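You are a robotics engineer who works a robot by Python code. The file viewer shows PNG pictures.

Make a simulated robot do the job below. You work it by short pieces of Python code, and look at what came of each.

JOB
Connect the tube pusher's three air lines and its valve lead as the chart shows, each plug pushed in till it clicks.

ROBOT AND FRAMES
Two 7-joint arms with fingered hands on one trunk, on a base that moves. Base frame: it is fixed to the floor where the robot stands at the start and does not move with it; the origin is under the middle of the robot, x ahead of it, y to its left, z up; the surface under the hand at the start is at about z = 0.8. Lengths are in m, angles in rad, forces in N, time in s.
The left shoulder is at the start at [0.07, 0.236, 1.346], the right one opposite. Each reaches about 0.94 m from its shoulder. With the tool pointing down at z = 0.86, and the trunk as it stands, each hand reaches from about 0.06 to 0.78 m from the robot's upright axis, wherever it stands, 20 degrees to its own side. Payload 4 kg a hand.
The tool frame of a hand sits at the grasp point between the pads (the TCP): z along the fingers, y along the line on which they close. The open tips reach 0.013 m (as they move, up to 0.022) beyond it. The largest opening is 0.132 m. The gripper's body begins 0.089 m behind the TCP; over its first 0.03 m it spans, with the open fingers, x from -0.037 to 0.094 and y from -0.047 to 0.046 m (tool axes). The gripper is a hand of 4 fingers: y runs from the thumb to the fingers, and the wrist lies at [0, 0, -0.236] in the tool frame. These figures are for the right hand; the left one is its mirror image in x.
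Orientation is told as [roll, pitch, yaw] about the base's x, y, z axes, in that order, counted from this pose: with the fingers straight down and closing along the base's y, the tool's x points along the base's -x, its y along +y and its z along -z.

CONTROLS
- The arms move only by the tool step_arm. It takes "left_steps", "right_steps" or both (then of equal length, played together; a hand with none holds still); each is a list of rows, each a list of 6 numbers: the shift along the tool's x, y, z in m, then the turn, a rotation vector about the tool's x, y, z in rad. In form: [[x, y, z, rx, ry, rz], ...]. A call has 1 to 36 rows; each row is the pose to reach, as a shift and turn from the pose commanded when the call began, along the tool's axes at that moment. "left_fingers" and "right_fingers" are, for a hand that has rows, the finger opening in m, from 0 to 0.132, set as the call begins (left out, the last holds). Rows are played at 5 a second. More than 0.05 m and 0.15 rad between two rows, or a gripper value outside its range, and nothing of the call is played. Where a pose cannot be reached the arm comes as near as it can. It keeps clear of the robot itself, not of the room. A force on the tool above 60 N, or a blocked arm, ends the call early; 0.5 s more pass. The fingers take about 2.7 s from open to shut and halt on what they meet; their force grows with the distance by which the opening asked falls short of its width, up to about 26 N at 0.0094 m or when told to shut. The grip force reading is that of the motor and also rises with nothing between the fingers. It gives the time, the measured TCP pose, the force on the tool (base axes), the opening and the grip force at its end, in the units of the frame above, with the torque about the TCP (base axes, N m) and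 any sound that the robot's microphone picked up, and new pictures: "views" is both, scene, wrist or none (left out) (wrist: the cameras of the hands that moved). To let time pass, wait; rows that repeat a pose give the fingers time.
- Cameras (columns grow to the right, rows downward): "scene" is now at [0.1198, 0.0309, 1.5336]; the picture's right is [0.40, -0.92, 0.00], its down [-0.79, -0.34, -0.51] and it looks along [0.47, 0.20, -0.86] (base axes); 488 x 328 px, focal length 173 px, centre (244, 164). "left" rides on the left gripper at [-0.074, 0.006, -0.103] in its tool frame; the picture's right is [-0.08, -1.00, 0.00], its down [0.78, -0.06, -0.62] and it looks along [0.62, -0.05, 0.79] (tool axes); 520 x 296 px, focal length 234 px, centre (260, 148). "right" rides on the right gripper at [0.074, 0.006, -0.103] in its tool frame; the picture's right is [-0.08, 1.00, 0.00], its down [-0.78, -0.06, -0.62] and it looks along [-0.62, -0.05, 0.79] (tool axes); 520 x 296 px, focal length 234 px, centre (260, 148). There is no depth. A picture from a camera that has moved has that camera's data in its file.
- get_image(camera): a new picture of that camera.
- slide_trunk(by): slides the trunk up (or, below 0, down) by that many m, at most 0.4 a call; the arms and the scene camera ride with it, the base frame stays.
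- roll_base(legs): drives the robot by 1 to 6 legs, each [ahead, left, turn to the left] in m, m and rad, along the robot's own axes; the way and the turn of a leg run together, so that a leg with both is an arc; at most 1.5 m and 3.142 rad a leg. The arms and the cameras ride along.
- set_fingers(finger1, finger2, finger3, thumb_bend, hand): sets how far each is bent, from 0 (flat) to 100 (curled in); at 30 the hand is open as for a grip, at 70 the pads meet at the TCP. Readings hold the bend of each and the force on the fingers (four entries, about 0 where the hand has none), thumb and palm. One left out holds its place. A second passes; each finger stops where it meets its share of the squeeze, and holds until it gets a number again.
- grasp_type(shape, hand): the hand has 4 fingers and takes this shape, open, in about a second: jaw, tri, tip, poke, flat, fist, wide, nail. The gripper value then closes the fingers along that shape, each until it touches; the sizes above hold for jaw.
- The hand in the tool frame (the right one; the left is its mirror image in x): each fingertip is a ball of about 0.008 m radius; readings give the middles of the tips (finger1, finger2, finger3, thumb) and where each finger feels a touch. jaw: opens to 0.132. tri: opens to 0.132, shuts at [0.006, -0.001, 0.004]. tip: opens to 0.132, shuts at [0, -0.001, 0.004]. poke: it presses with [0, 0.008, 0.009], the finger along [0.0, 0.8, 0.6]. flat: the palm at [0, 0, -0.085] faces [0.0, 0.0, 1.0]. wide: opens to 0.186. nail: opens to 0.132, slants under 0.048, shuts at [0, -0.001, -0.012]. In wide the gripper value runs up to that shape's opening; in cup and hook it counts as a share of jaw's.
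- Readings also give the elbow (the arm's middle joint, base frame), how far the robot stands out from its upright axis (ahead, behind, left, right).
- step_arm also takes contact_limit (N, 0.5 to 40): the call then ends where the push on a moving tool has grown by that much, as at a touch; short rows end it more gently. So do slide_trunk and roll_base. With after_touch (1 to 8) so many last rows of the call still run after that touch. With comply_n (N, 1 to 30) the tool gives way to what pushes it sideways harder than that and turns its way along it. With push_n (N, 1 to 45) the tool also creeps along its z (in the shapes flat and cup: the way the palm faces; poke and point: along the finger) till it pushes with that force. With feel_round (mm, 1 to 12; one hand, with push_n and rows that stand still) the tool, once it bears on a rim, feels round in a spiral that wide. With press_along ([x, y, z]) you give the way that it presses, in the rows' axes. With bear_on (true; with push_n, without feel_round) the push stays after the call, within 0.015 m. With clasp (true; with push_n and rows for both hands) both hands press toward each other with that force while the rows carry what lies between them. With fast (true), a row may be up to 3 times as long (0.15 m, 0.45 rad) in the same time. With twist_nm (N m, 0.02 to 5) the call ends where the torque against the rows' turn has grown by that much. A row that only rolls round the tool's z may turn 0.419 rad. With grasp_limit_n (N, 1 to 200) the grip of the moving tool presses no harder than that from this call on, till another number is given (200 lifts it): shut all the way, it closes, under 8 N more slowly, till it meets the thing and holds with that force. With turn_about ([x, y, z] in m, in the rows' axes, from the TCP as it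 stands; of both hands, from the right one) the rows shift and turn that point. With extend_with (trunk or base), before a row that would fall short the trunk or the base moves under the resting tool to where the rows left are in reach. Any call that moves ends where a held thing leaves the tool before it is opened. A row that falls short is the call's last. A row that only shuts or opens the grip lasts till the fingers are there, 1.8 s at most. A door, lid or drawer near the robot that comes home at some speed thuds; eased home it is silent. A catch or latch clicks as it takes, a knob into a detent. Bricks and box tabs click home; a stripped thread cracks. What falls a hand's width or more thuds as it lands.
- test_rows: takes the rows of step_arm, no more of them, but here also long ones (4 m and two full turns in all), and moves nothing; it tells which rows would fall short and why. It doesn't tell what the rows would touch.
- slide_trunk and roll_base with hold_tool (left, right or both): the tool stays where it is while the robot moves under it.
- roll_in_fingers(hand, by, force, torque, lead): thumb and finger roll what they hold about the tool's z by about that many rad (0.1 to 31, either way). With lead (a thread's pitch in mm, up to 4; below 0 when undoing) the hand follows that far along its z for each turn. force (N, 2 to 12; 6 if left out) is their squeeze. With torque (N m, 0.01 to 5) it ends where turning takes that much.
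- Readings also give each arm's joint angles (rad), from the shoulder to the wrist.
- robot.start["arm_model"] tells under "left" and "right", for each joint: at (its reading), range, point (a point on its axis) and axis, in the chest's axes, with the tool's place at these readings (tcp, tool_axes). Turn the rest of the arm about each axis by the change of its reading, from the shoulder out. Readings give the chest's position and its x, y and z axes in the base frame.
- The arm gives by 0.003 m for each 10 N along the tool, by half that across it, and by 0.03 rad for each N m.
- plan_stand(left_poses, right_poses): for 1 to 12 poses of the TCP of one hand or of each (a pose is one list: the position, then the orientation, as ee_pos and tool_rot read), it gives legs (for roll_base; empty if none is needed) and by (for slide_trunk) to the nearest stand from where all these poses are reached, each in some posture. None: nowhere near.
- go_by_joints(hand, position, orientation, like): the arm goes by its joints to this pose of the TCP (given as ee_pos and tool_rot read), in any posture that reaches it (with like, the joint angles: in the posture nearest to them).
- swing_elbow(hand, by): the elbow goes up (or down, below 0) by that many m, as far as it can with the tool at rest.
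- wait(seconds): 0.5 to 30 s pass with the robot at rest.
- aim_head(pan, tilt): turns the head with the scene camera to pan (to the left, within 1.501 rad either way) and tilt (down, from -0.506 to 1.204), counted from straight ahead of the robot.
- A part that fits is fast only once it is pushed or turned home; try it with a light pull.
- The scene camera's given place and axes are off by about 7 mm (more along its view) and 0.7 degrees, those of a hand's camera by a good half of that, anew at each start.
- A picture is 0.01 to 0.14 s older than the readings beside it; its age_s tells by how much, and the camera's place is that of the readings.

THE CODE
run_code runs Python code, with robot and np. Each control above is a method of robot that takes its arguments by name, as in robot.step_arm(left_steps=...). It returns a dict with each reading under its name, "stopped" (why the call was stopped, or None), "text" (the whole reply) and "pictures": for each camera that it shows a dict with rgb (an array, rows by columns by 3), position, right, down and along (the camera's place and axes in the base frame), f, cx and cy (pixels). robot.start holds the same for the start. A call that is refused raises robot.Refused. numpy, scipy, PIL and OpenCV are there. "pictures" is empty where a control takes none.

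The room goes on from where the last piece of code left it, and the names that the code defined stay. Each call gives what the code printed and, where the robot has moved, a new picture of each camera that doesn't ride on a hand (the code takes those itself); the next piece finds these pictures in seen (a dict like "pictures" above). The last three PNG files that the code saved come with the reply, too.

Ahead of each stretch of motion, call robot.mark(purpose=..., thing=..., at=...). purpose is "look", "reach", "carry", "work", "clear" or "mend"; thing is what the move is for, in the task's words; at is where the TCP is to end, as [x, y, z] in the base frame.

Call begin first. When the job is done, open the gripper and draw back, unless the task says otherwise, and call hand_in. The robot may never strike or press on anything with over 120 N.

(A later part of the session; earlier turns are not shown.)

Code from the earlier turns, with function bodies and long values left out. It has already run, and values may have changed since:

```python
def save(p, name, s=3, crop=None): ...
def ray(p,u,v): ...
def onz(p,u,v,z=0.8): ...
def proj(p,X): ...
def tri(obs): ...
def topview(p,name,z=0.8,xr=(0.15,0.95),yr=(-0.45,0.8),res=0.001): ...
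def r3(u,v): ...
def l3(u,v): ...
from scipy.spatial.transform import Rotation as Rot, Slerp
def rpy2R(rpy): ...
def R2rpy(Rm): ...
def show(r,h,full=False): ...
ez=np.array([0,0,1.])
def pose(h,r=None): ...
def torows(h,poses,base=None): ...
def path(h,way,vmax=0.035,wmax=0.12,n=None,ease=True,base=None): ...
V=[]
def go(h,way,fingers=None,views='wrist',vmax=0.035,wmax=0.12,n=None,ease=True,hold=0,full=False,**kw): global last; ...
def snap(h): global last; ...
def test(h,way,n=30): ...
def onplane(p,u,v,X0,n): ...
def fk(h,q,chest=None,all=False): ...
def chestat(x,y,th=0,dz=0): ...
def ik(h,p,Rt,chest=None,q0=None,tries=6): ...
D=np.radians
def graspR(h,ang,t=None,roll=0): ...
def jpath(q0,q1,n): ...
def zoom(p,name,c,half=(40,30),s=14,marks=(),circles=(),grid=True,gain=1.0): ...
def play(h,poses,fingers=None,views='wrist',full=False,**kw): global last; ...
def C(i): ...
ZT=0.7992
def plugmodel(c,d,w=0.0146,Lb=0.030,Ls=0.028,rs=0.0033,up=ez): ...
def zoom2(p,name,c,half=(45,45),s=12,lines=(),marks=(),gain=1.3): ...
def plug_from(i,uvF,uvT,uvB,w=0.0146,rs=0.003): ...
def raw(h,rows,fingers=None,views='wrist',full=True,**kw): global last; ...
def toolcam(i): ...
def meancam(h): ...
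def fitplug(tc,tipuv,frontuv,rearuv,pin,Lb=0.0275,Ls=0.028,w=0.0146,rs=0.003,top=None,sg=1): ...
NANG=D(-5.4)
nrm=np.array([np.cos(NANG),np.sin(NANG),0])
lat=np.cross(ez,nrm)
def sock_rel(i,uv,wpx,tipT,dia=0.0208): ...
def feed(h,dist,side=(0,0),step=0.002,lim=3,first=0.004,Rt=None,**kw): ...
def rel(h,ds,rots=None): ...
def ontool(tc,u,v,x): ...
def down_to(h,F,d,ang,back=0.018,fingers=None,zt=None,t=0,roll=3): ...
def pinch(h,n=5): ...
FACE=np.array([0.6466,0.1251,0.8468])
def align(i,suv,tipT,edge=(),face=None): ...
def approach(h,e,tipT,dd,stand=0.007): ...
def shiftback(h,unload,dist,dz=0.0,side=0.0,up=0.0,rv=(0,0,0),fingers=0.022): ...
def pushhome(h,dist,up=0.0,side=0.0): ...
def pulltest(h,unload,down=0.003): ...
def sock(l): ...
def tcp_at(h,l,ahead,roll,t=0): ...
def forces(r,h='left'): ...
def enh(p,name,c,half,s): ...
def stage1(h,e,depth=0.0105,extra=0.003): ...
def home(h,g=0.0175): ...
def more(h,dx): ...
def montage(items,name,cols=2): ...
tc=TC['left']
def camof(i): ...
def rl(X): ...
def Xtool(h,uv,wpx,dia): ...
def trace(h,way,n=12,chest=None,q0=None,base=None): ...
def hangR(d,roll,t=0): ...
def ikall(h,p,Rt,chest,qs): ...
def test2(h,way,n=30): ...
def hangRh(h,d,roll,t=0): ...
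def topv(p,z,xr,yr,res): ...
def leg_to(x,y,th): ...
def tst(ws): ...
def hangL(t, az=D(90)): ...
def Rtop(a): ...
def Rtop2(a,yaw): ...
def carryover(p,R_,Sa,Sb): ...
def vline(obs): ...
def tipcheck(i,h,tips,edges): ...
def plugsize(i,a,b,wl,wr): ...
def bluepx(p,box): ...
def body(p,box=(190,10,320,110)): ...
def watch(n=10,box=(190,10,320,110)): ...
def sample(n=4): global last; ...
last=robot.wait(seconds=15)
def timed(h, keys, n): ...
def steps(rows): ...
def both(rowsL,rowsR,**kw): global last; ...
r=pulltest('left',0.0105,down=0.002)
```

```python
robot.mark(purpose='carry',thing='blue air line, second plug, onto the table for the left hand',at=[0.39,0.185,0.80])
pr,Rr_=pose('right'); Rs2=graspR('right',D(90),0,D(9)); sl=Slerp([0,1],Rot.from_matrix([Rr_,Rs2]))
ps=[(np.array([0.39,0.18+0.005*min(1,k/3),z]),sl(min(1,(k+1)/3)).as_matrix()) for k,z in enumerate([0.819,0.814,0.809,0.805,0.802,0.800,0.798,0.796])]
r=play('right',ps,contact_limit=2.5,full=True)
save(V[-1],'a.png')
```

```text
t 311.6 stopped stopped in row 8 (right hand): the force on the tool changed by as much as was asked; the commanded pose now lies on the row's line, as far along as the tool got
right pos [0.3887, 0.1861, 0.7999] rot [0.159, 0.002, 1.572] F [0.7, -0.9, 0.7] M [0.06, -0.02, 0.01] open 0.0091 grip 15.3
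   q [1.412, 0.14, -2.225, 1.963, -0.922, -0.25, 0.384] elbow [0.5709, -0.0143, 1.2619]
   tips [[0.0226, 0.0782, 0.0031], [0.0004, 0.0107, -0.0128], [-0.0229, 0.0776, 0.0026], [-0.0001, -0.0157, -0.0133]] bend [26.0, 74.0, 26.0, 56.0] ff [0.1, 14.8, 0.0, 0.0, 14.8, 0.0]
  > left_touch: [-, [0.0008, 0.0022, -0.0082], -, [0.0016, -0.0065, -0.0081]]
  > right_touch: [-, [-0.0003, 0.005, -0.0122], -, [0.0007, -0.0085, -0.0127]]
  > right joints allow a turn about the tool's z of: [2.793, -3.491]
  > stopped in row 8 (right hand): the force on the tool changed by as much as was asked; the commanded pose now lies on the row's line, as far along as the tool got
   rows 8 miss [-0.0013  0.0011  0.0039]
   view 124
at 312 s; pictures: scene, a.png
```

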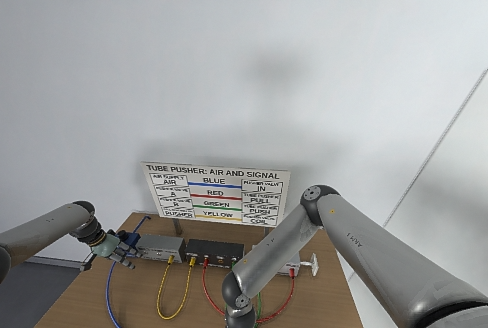

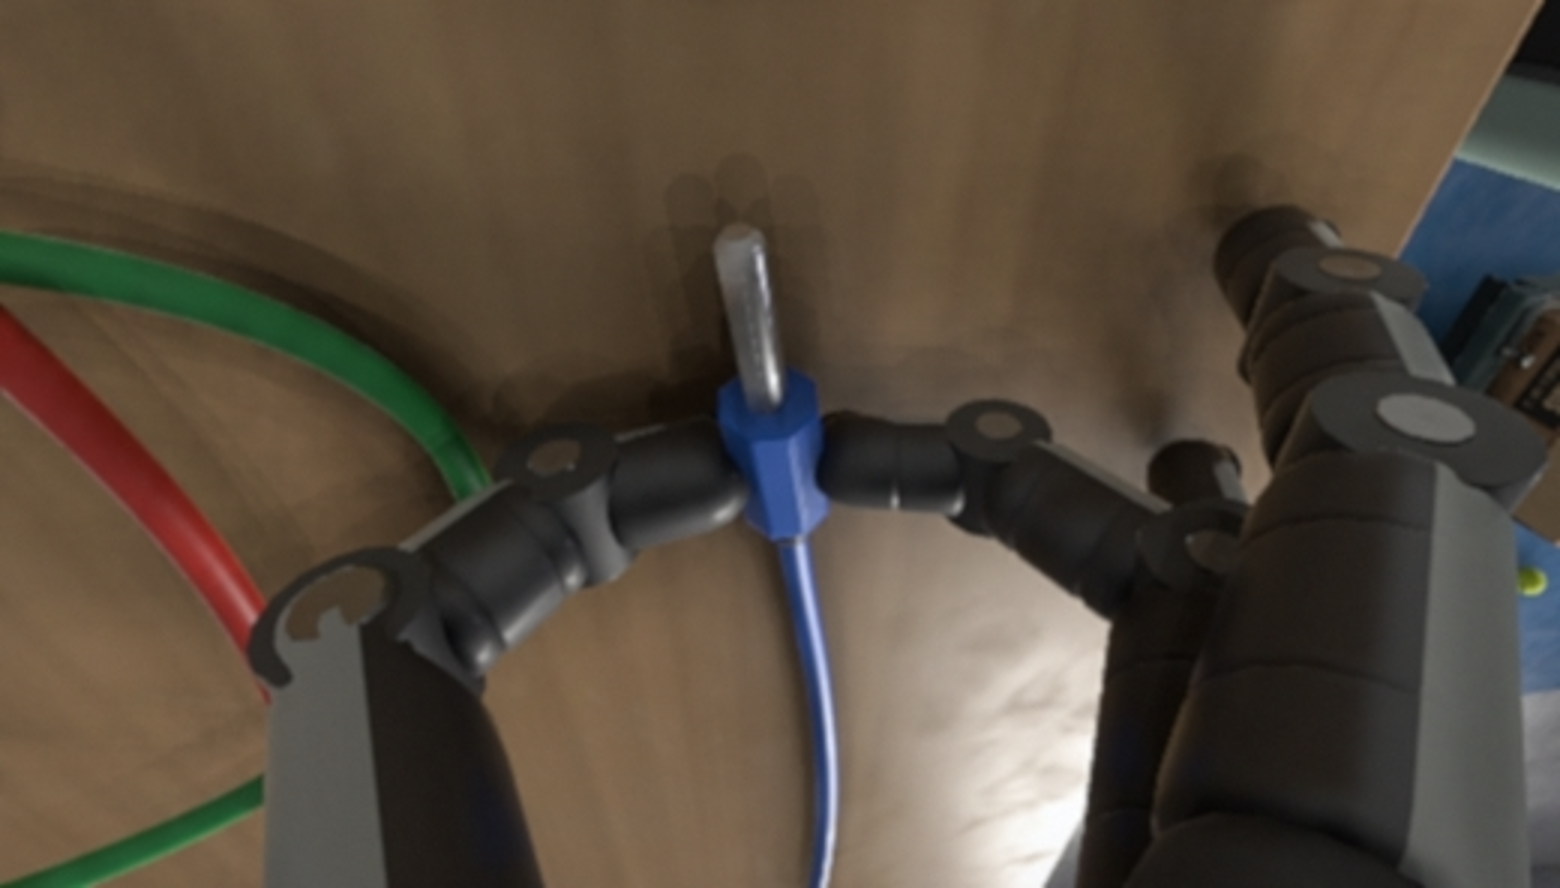

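```python
robot.mark(purpose='clear',thing='blue plug in AIR and blue plug on the table',at=[0.39,0.185,0.805])
rowsL=[list(map(float,x)) for x in rel('left',[(0.002,0,0),(0.002,0,0),(0.001,0,0.002),(-0.001,0,0.006),(-0.004,0,0.012)])]
rowsR=[list(map(float,x)) for x in rel('right',[(0,0,0),(0,0,0.0005),(0,0,0.001),(0,0,0.0015),(0,0,0.002)])]
r=both(rowsL,rowsR,left_fingers=0.028,right_fingers=0.04)
save(V[-1],'a.png')
```

```text
t 313.0 stopped None
left pos [0.6545, 0.709, 0.8546] rot [0.089, 0.075, 3.044] F [-0.4, -0.3, 0.0] M [0.01, -0.01, 0.02] open 0.0289 grip 0.2
   q [1.457, 0.621, -2.124, 0.771, -0.963, 0.447, -0.014] elbow [0.3816, 0.6378, 1.2899]
   tips [[-0.0228, 0.0971, -0.0068], [0.0001, 0.0216, -0.0108], [0.0225, 0.1012, -0.0113], [-0.0003, -0.0234, -0.0123]] bend [6.0, 66.0, 2.0, 50.0] ff [0.0, 0.0, 0.1, 0.0, 0.0, 0.1]
right pos [0.3889, 0.1861, 0.8024] rot [0.159, 0.002, 1.572] F [-0.2, 0.1, 0.0] M [-0.02, -0.01, -0.03] open 0.0346 grip 0.1
   q [1.415, 0.14, -2.222, 1.969, -0.925, -0.248, 0.389] elbow [0.5712, -0.0145, 1.264]
   tips [[0.0222, 0.0988, -0.0098], [0.0001, 0.0271, -0.0104], [-0.0235, 0.0962, -0.0068], [0.0003, -0.0288, -0.0136]] bend [5.0, 63.0, 7.0, 42.0] ff [0.0, 0.1, 0.0, 0.0, 0.0, 0.0]
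  > left joints allow a turn about the tool's z of: [3.316, -3.665]
  > right joints allow a turn about the tool's z of: [2.793, -3.491]
   view left 125
   view right 126
at 313 s; pictures: scene, a.png
```

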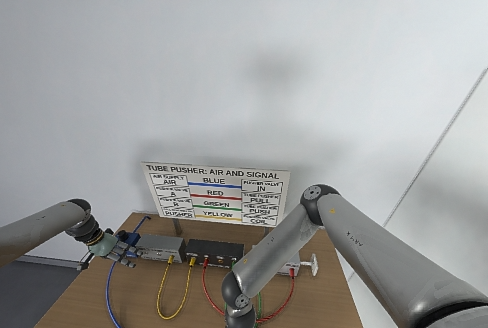

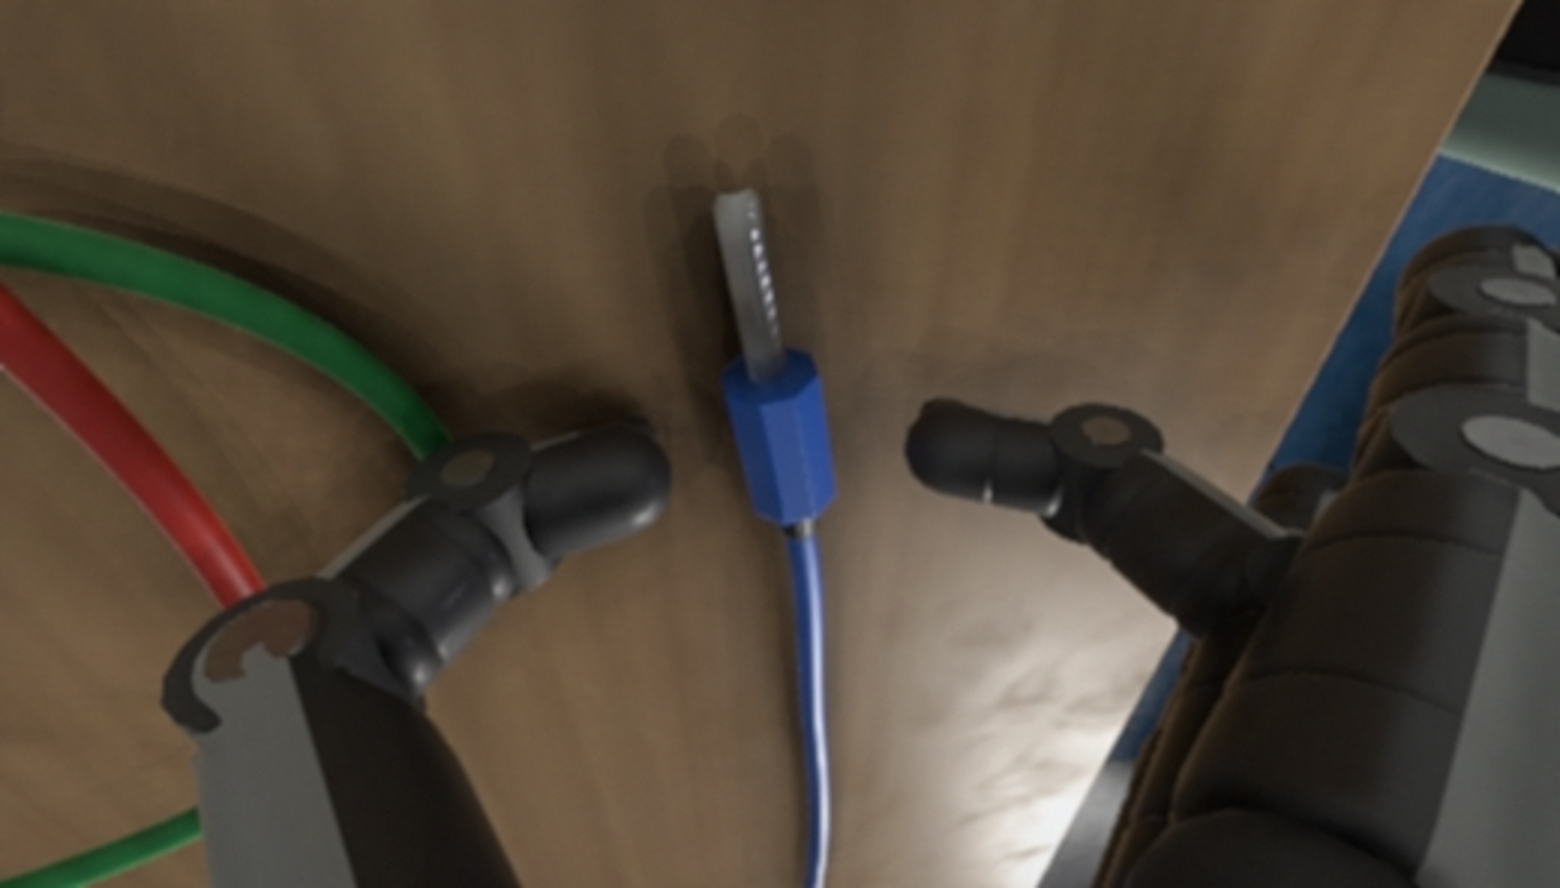

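```python
p=C(126); A_=onz(p,258.5,133.5,ZT+0.0146); B_=onz(p,265,174,ZT+0.0146); T_=onz(p,245,68,ZT+0.0103); dB=(T_-B_)*[1,1,0]; dB/=np.linalg.norm(dB); angB=np.arctan2(dB[1],dB[0]); print(A_,B_,T_,np.degrees(angB))
Rg=graspR('left',angB,0,D(-3)); gL=A_-dB*(0.019+0.012); gL[2]=0.846
pl,Rl=pose('left'); pr,Rr_=pose('right')
keysL=[(0.15,pl-nrm*0.03+ez*0.04,Rl),(0.55,np.array([0.50,0.51,0.92]),graspR('left',D(-45),D(2),D(-4))),(0.85,gL+[0.005,0.05,0.03],Rg),(1.0,gL,Rg)]
Rpk=graspR('right',D(85),0,0)
keysR=[(0.13,pr+[0,0,0.045],Rr_),(0.62,np.array([0.56,-0.07,1.0]),Rpk),(1.0,np.array([0.56,-0.07,1.0]),Rpk)]
n=24; PL=timed('left',keysL,n); PR=timed('right',keysR,n); rowsL,rowsR=torows('left',PL),torows('right',PR)
print(steps(rowsL),steps(rowsR),robot.test_rows(left_steps=rowsL,right_steps=rowsR)['text'][:500])
print([round(float(np.linalg.norm(a[0]-b[0])),2) for a,b in zip(PL,PR)])
print(ik('right',*keysR[-1][1:],q0=last['right_joint angles']))
```

```text
[0.3919 0.1736 0.8138] [0.3906 0.1993 0.8138] [0.3942 0.1451 0.8095] -86.14249663044681
(np.float64(0.05), np.float64(0.109)) (np.float64(0.046), np.float64(0.017)) every row is in reach
left fingertips at the last pose, as now bent (base frame): [[0.292, 0.222, 0.856], [0.369, 0.204, 0.857], [0.291, 0.176, 0.861], [0.414, 0.207, 0.856]]
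right fingertips at the last pose, as now bent (base frame): [[0.459, -0.085, 1.009], [0.533, -0.069, 1.01], [0.466, -0.039, 1.007], [0.588, -0.073, 1.013]]
[0.59, 0.59, 0.58, 0.58, 0.58, 0.58, 0.57, 0.57, 0.58, 0.58, 0.58, 0.58, 0.57, 0.55, 0.52, 0.48, 0.45, 0.42, 0.39, 0.38, 0.37, 0.36, 0.36, 0.36]
(np.float64(0.051932869093456666), array([ 1.9721,  1.1406, -2.1427,  2.2803, -1.3099, -0.0075, -0.1743]), np.float64(4.361376938712349e-05), np.float64(0.1561824885298917), array([ 0.4609, -0.3237,  1.3873]))
at 313 s; pictures: scene
```

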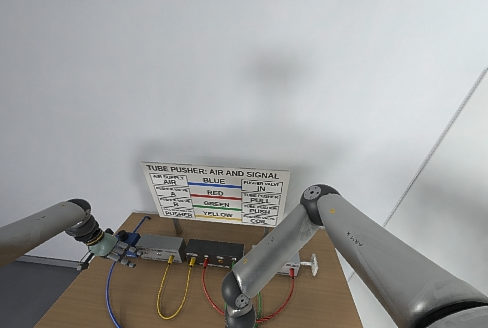

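```python
n=28; PL=timed('left',keysL,n); PR=timed('right',keysR,n); rowsL,rowsR=torows('left',PL),torows('right',PR); print(steps(rowsL),steps(rowsR))
robot.mark(purpose='reach',thing='blue air line, second plug',at=[float(x) for x in gL])
r=both(rowsL,rowsR,left_fingers=0.027)
iL=len(V)-2; save(V[iL],'a.png'); zoom(V[iL],'b.png',(265,145),(40,45),10,gain=1.3)
```

```text
(np.float64(0.042), np.float64(0.092)) (np.float64(0.039), np.float64(0.014))
t 319.7 stopped None
left pos [0.3896, 0.2062, 0.8448] rot [0.053, 0.0, 1.64] F [0.1, 0.6, -0.1] M [0.02, -0.02, 0.02] open 0.0277 grip 0.1
   q [1.424, 0.037, -2.075, 2.005, -1.148, -0.293, 0.209] elbow [0.4691, 0.4577, 1.2722]
   tips [[-0.0231, 0.1021, -0.0115], [0.0001, 0.0216, -0.0108], [0.0234, 0.1001, -0.0099], [-0.0003, -0.0234, -0.0123]] bend [1.0, 67.0, 3.0, 50.0] ff [0.0, 0.0, 0.1, 0.0, 0.0, 0.0]
right pos [0.5595, -0.0711, 0.9996] rot [0.0, -0.001, 1.486] F [-0.5, 0.4, -0.2] M [0.0, 0.01, 0.0] open 0.0404 grip 0.1
   q [2.033, 1.126, -2.224, 2.292, -1.271, -0.005, -0.164] elbow [0.4589, -0.3216, 1.3972]
   tips [[0.0227, 0.101, -0.0106], [-0.0003, 0.0278, -0.0108], [-0.0234, 0.1036, -0.0124], [-0.0002, -0.0301, -0.0121]] bend [2.0, 62.0, 1.0, 44.0] ff [0.0, 0.1, 0.0, 0.0, 0.0, 0.0]
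  > left joints allow a turn about the tool's z of: [3.491, -2.793]
  > right joints allow a turn about the tool's z of: [3.142, -2.793]
   view left 127
   view right 128
b.png origin 225 100 scale 10
at 320 s; pictures: scene, a.png, b.png
```

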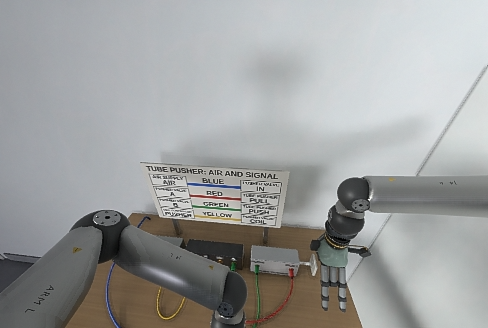

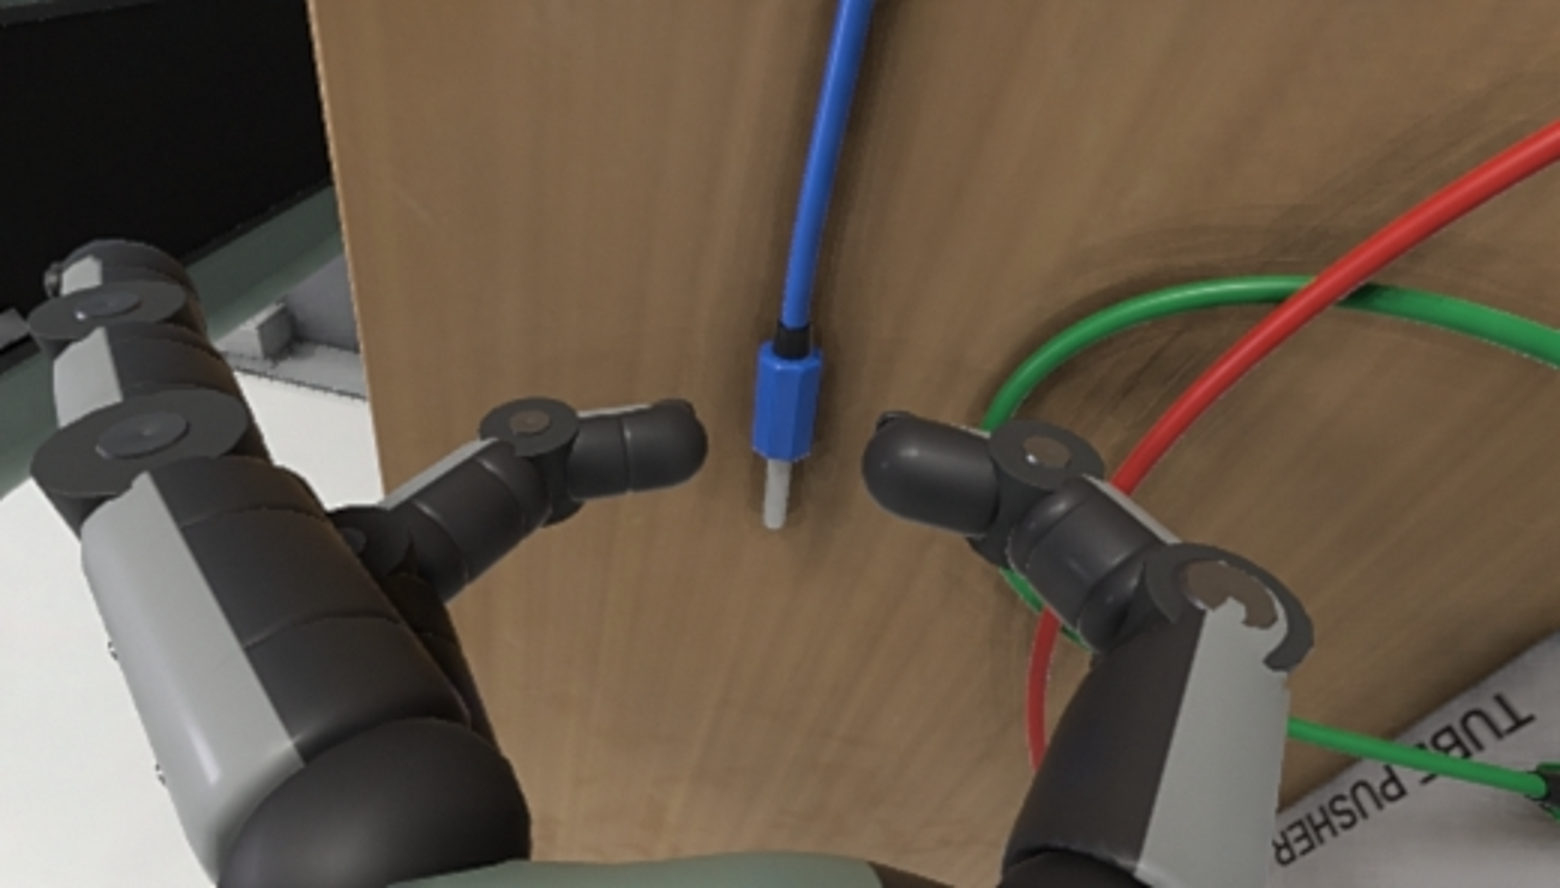

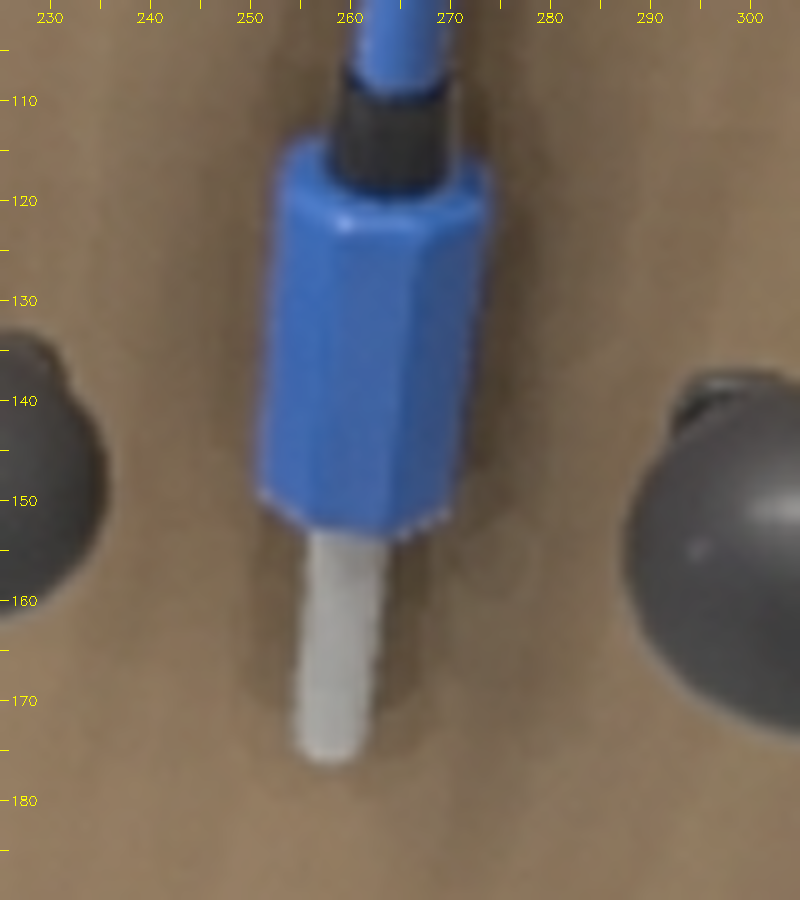

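```python
F,d,ang=plug_from(iL,(260.0,153.6),(257.9,176.3),(262.9,123.2))
r=down_to('left',F,d,ang,back=0.022)
zoom(V[-1],'a.png',(265,160),(50,50),9,gain=1.2)
```

```text
front [0.3924 0.1687 0.8138] ang -85.78883805411218 body 0.027416027103744543 stem 0.02873185979370461
t 323.3 stopped stopped in row 14 (left hand): the force on the tool changed by as much as was asked; the commanded pose now lies on the row's line, as far along as the tool got
left pos [0.3901, 0.1895, 0.7974] rot [0.051, -0.003, 1.641] F [0.3, 0.2, 1.3] M [-0.03, -0.05, 0.0] open 0.0278 grip 0.1
   q [1.325, -0.019, -2.133, 1.861, -1.091, -0.34, 0.133] elbow [0.4655, 0.439, 1.2381]
   tips [[-0.0231, 0.1021, -0.0115], [0.0001, 0.0216, -0.0108], [0.0234, 0.1001, -0.0099], [-0.0003, -0.0233, -0.0135]] bend [1.0, 67.0, 3.0, 51.0] ff [0.0, 0.1, 0.1, 0.0, 1.3, 0.0]
  > left_touch: [-, -, -, [-0.0004, -0.0239, -0.0032]]
  > left joints allow a turn about the tool's z of: [3.316, -2.967]
  > stopped in row 14 (left hand): the force on the tool changed by as much as was asked; the commanded pose now lies on the row's line, as far along as the tool got
   rows 17 miss [ 0.0018 -0.001   0.0092]
   view 129
a.png origin 215 110 scale 9
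at 323 s; pictures: scene, a.png
```

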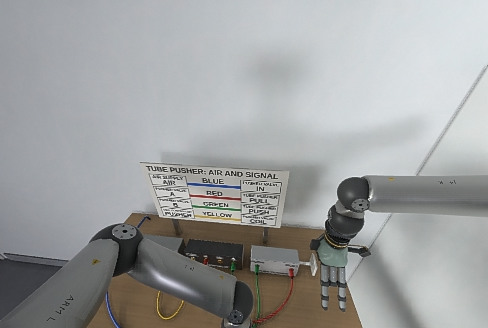

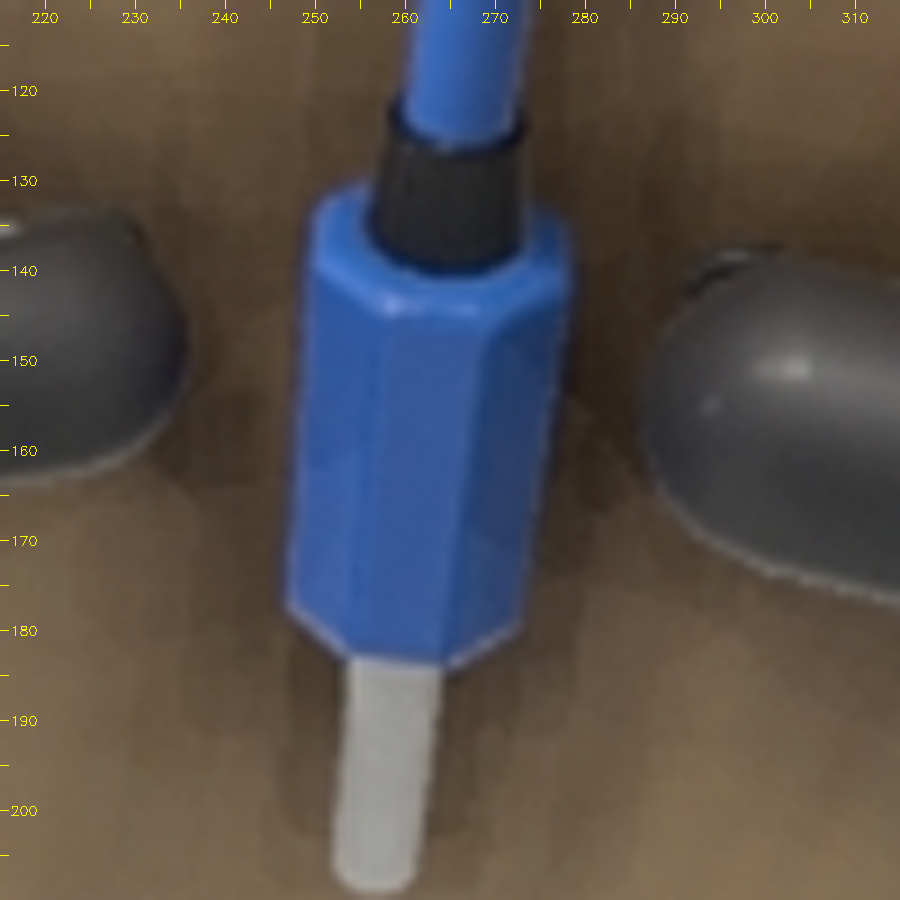

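```python
r=pinch('left')
if 0.009<r['left_opening']<0.014:
    robot.mark(purpose='carry',thing='blue air line, second plug, to pusher valve IN',at=[0.585,0.283,0.837])
    r=raw('left',rel('left',[(0,0,z) for z in (.007,.015,.023,.031)]))
zoom(V[-1],'a.png',(265,165),(50,50),9,gain=1.2)
tipA=np.array([0.045,-0.0005,-0.0125]); RI=graspR('left',NANG,D(-1),D(-5)); SIN=FACE+lat*0.152-0.0035*nrm; SIN[2]=0.8485
gI=SIN-nrm*0.030-RI@tipA
way=[(np.array([0.415,0.185,0.875]),graspR('left',D(-68),0,D(-4))),(np.array([0.51,0.255,0.895]),graspR('left',D(-22),0,D(-5))),(gI-nrm*0.02+ez*0.03,RI),(gI,RI)]
print(gI); t=test('left',way)
```

```text
t 325.6 stopped None
left pos [0.388, 0.1904, 0.7985] rot [0.062, -0.002, 1.639] F [-0.6, 0.0, 3.7] M [0.06, 0.27, 0.03] open 0.011 grip 4.4
   q [1.323, -0.017, -2.131, 1.857, -1.089, -0.332, 0.129] elbow [0.4652, 0.4395, 1.2358]
   tips [[-0.0231, 0.0912, -0.003], [-0.0004, 0.0121, -0.0111], [0.0228, 0.0932, -0.0043], [-0.0001, -0.0168, -0.0135]] bend [13.0, 73.0, 11.0, 55.0] ff [2.5, 3.7, 0.5, 0.0, 3.9, 0.0]
  > left_touch: [[-0.0226, 0.091, 0.0035], [0.0005, 0.006, -0.0112], [0.023, 0.0928, 0.003], [0.0004, -0.01, -0.0123]]
  > left joints allow a turn about the tool's z of: [3.316, -2.967]
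   view 130
t 326.8 stopped None
left pos [0.3897, 0.1893, 0.8275] rot [0.051, -0.002, 1.64] F [1.0, 0.7, 0.3] M [-0.01, 0.02, 0.02] open 0.011 grip 5.0
   q [1.374, -0.012, -2.084, 1.934, -1.143, -0.316, 0.195] elbow [0.4711, 0.4404, 1.2552]
   tips [[-0.0227, 0.0864, 0.0], [-0.0004, 0.0121, -0.0111], [0.0225, 0.0927, -0.0032], [-0.0001, -0.0168, -0.0135]] bend [17.0, 73.0, 12.0, 55.0] ff [0.0, 3.8, 0.1, 0.1, 3.8, 0.0]
  > left_touch: [-, [0.0, 0.0061, -0.0117], -, [-0.0001, -0.0092, -0.0139]]
  > left joints allow a turn about the tool's z of: [3.316, -2.793]
   view 131
a.png origin 215 115 scale 9
[0.5824 0.2823 0.8369]
every row is in reach
left fingertips at the last pose, as now bent (base frame): [[0.55, 0.199, 0.845], [0.58, 0.272, 0.849], [0.596, 0.19, 0.848], [0.583, 0.301, 0.849]]
at 327 s; pictures: scene, a.png
```

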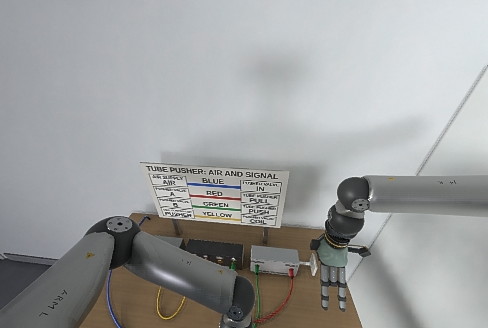

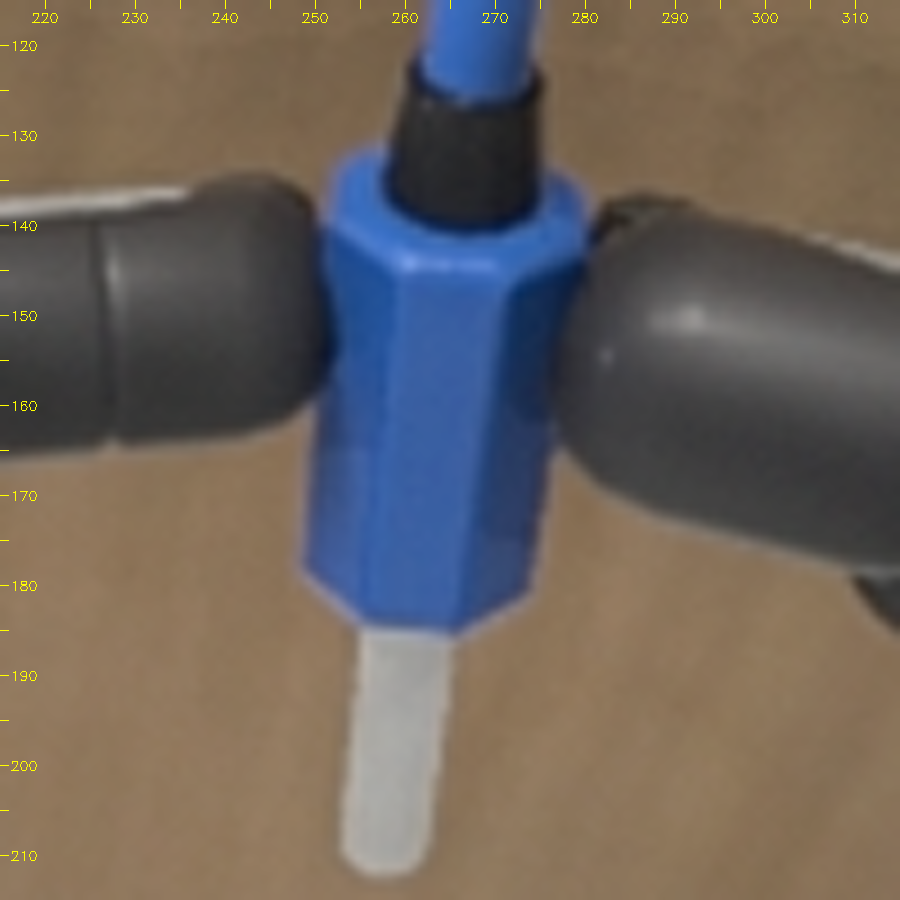

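```python
r=go('left',way,fingers=0.0,grasp_limit_n=15,vmax=0.022,wmax=0.10,full=True)
save(V[-1],'a.png'); zoom(V[-1],'b.png',(262,195),(45,55),9,gain=1.4)
```

```text
t 331.1 stopped None
left pos [0.5828, 0.2825, 0.836] rot [0.089, -0.016, 3.046] F [-0.8, -0.7, -0.7] M [-0.01, 0.01, -0.01] open 0.01 grip 14.7
   q [1.368, 0.262, -1.887, 1.503, -1.126, -0.106, 0.918] elbow [0.4461, 0.5291, 1.259]
   tips [[-0.0229, 0.0787, 0.0028], [-0.0002, 0.0116, -0.0116], [0.0227, 0.0893, -0.0009], [0.0002, -0.0151, -0.013]] bend [26.0, 73.0, 14.0, 56.0] ff [0.1, 12.7, 0.0, 0.1, 12.7, 0.0]
  > left_touch: [-, [0.0007, 0.0058, -0.0121], -, [-0.0001, -0.0086, -0.0135]]
  > left joints allow a turn about the tool's z of: [4.189, -2.269]
   rows 18 miss [ 0.0004  0.0002 -0.0009]
   view 132
b.png origin 217 140 scale 9
at 331 s; pictures: scene, a.png, b.png
```

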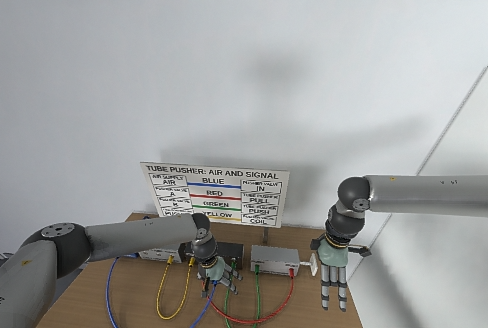

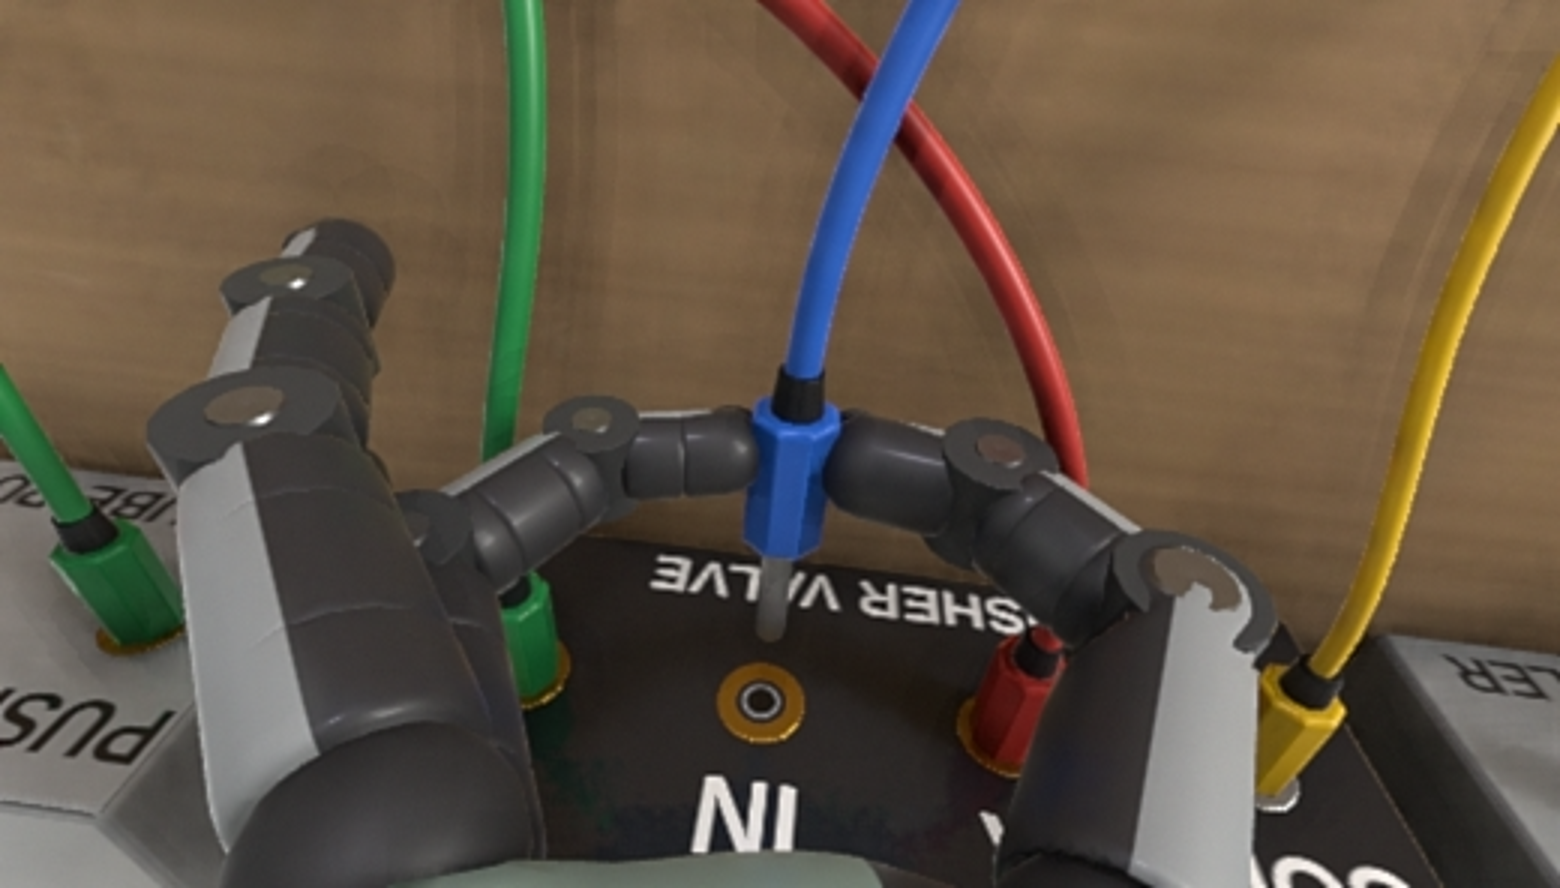

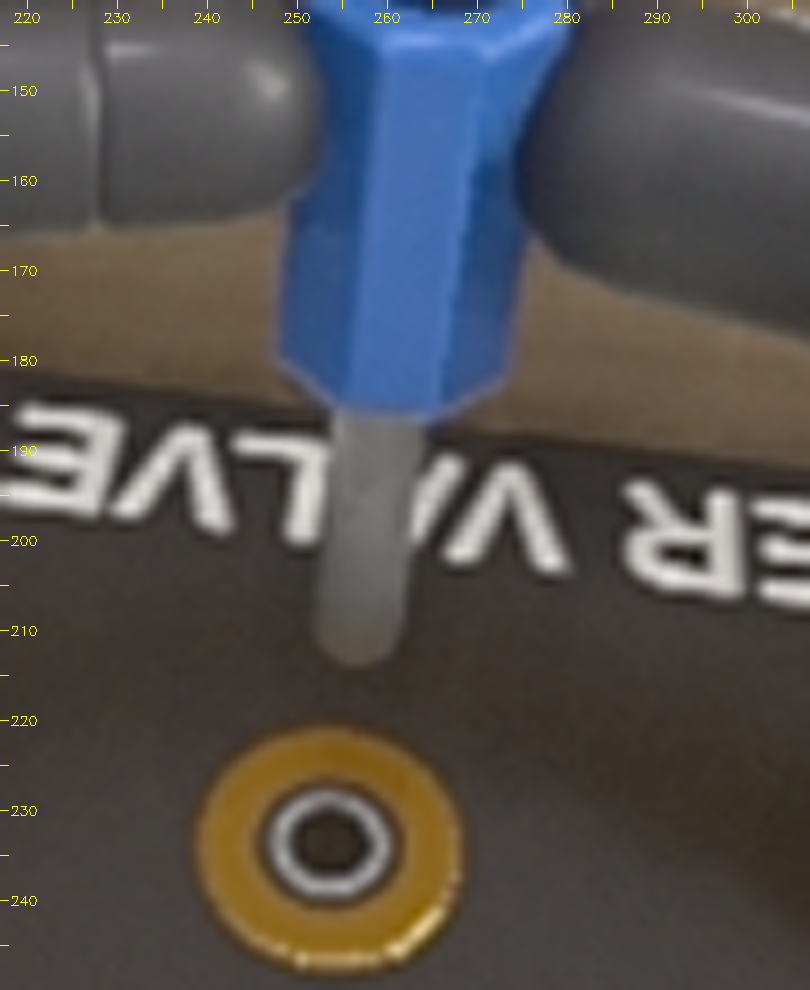

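```python
cc,dd,tipT=fitplug(tc,(256.4,214.2),(260,186.3),(265,147),(0,-0.0015,-0.012),top=0.0073,Lb=0.0265)
X,e=sock_rel(132,(253.6,233.9),30.0,tipT,0.0214); print(rl(X))
o=align(132,(253.6,233.9),tipT,edge=[(220,181.5),(305,192)],face=FACE-0.0035*nrm)
ee=0.5*(np.array([e@nrm,e@lat,e[2]])+o['plane']); print(ee)
assert 0.02<ee[0]<0.04 and abs(ee[1])<0.006 and abs(ee[2])<0.006
robot.mark(purpose='work',thing='blue plug into pusher valve IN',at=[0.622,0.279,0.842])
r=approach('left',ee,tipT,dd,stand=0.007)
zoom(V[-1],'b.png',(258,200),(35,35),13,gain=1.4)
```

```text
front [ 0.0186 -0.0004 -0.0128] pitch up 3.2 yaw 0.4 tip [ 0.0466 -0.0002 -0.0144] res [-0.2 -0.3  0.4  0.7 -0.2 -0.5  0.5  0.2]
socket [0.6573 0.2767 0.8485] from tip: ahead 0.0279 left -0.0002 up -0.0011
[-0.0036  0.1519  0.8485]
edge offs [-0.001  -0.0006]
plane [0.6574 0.2767 0.8484] ahead,left,up [ 0.028  -0.0002 -0.0011]
height [0.6599 0.2764 0.8468] ahead,left,up [ 0.0306 -0.0002 -0.0028]
edge [0.6601 0.2764 0.8467] ahead,left,up [ 0.0307 -0.0002 -0.0029]
[ 0.028  -0.0002 -0.0011]
t 332.5 stopped None
left pos [0.6021, 0.2809, 0.8383] rot [0.082, -0.053, 3.056] F [-0.2, 0.1, -0.5] M [-0.01, 0.02, -0.05] open 0.01 grip 14.9
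   q [1.375, 0.202, -1.883, 1.375, -1.157, -0.031, 0.874] elbow [0.4534, 0.5104, 1.2581]
   tips [[-0.0229, 0.0787, 0.0028], [-0.0002, 0.0116, -0.0116], [0.0227, 0.0893, -0.0009], [0.0002, -0.0151, -0.013]] bend [26.0, 73.0, 14.0, 56.0] ff [0.1, 12.7, 0.1, 0.0, 12.7, 0.0]
  > left_touch: [-, [0.0002, 0.0068, -0.0116], -, [0.0, -0.0084, -0.0128]]
  > left joints allow a turn about the tool's z of: [4.189, -2.269]
   rows 5 miss [-0.001   0.0007  0.0015]
   view 133
b.png origin 223 165 scale 13
at 333 s; pictures: scene, b.png
```

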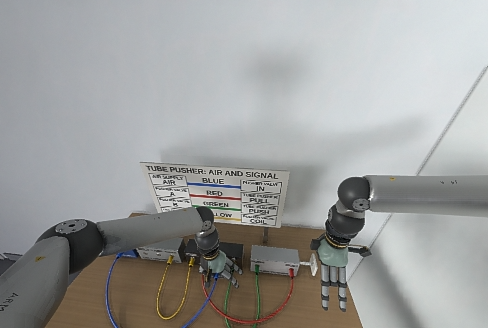

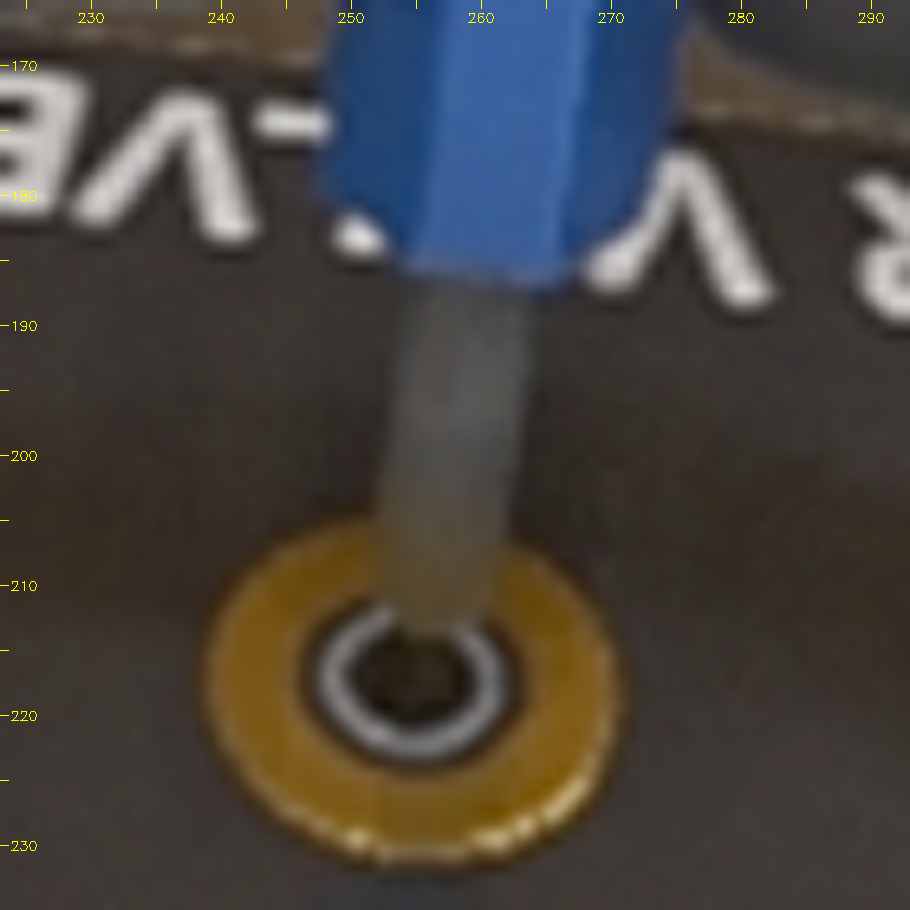

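```python
X,e=sock_rel(133,(254.7,217.4),32.1,tipT,0.0214); print(rl(X))
o=align(133,(254.7,217.4),tipT,face=FACE-0.0035*nrm)
ee=0.5*(np.array([e@nrm,e@lat,e[2]])+o['plane']); print(ee)
assert 0.004<ee[0]<0.012 and abs(ee[1])<0.002 and abs(ee[2])<0.0025
r=stage1('left',ee+[0,0,0.0003])
zoom(V[-1],'b.png',(262,175),(40,45),11,gain=1.4)
```

```text
socket [0.6585 0.2768 0.8484] from tip: ahead 0.0093 left -0.0005 up -0.0017
[-0.0024  0.1522  0.8484]
plane [0.6574 0.2769 0.8493] ahead,left,up [ 0.0082 -0.0005 -0.0009]
height [0.6605 0.2767 0.8468] ahead,left,up [ 0.0113 -0.0005 -0.0033]
[ 0.0087 -0.0005 -0.0013]
t 335.1 stopped None
left pos [0.6202, 0.2792, 0.8374] rot [0.081, -0.054, 3.055] F [-9.5, 0.2, 1.6] M [-0.03, -0.12, -0.01] open 0.01 grip 15.3
   q [1.375, 0.155, -1.887, 1.271, -1.159, 0.009, 0.826] elbow [0.4589, 0.4932, 1.2623]
   tips [[-0.0229, 0.0787, 0.0028], [-0.0002, 0.0116, -0.0116], [0.0227, 0.0893, -0.0009], [0.0002, -0.0151, -0.013]] bend [26.0, 73.0, 14.0, 56.0] ff [0.0, 13.4, 0.0, 0.0, 12.7, 0.1]
  > left_touch: [-, [-0.0002, 0.0058, -0.0118], -, [0.0004, -0.0085, -0.0132]]
  > left joints allow a turn about the tool's z of: [4.189, -2.269]
   view 134
F ahead -9.5 left -0.7 up 1.6 heard None
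went 0.018179655691957227 of which in 0.00944675489656491
b.png origin 222 130 scale 11
at 335 s; pictures: scene, b.png
```

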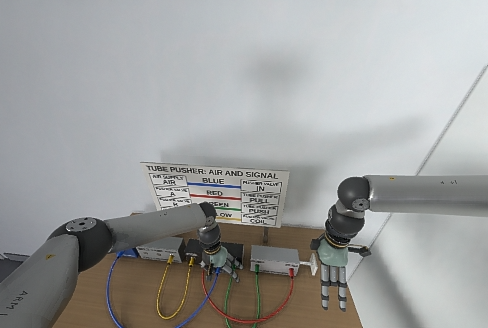

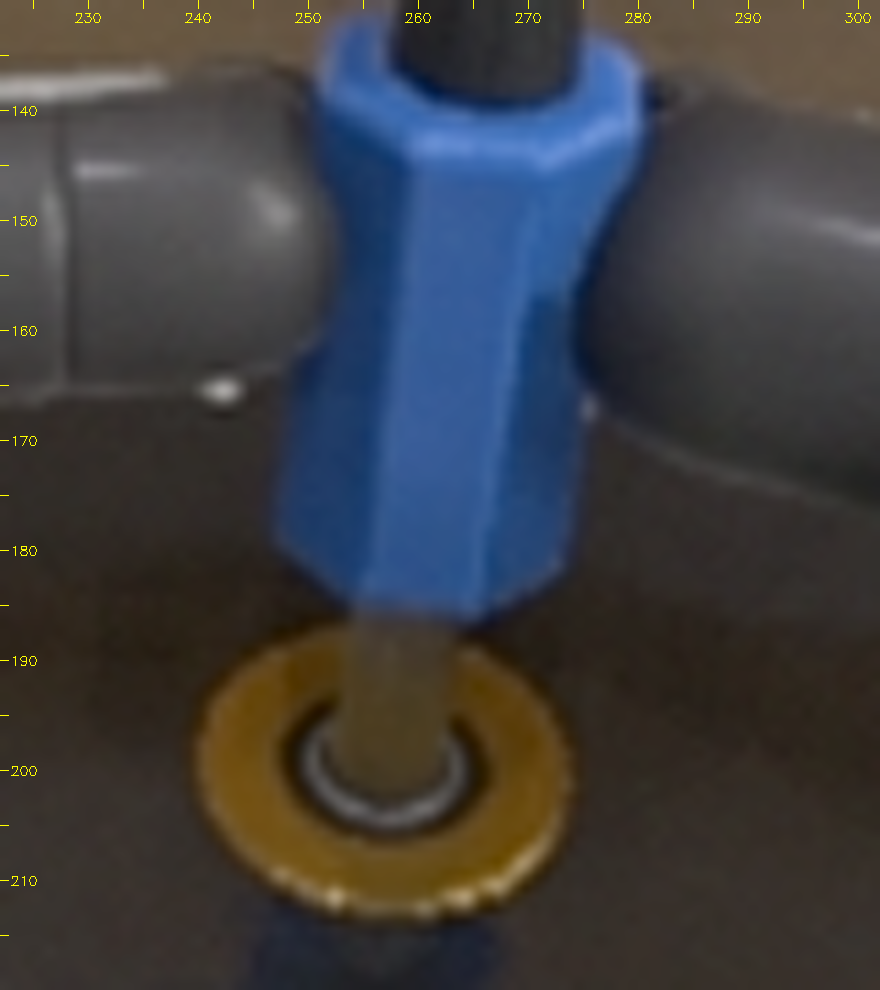

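```python
r=shiftback('left',0.004,0.017,dz=-0.003,side=0.0,up=0.0005,rv=(0,D(6.5),0),fingers=0.021); print(rl(pose('left')[0]))
zoom(V[-1],'b.png',(262,170),(45,45),10,gain=1.3)
```

```text
t 336.7 stopped None
left pos [0.6034, 0.2823, 0.8426] rot [0.091, 0.055, 3.065] F [-0.3, 0.1, -0.1] M [-0.02, -0.02, 0.05] open 0.0214 grip 0.0
   q [1.37, 0.272, -1.871, 1.51, -1.094, -0.166, 0.92] elbow [0.4432, 0.5344, 1.2576]
   tips [[-0.0229, 0.0983, -0.009], [0.0003, 0.0182, -0.0109], [0.0236, 0.0991, -0.0097], [0.0004, -0.0202, -0.0125]] bend [7.0, 70.0, 4.0, 53.0] ff [0.0, 0.1, 0.0, 0.0, 0.0, 0.0]
  > left joints allow a turn about the tool's z of: [4.189, -2.269]
   view 135
[-0.0578  0.1524  0.8426]
b.png origin 217 125 scale 10
at 337 s; pictures: scene, b.png
```

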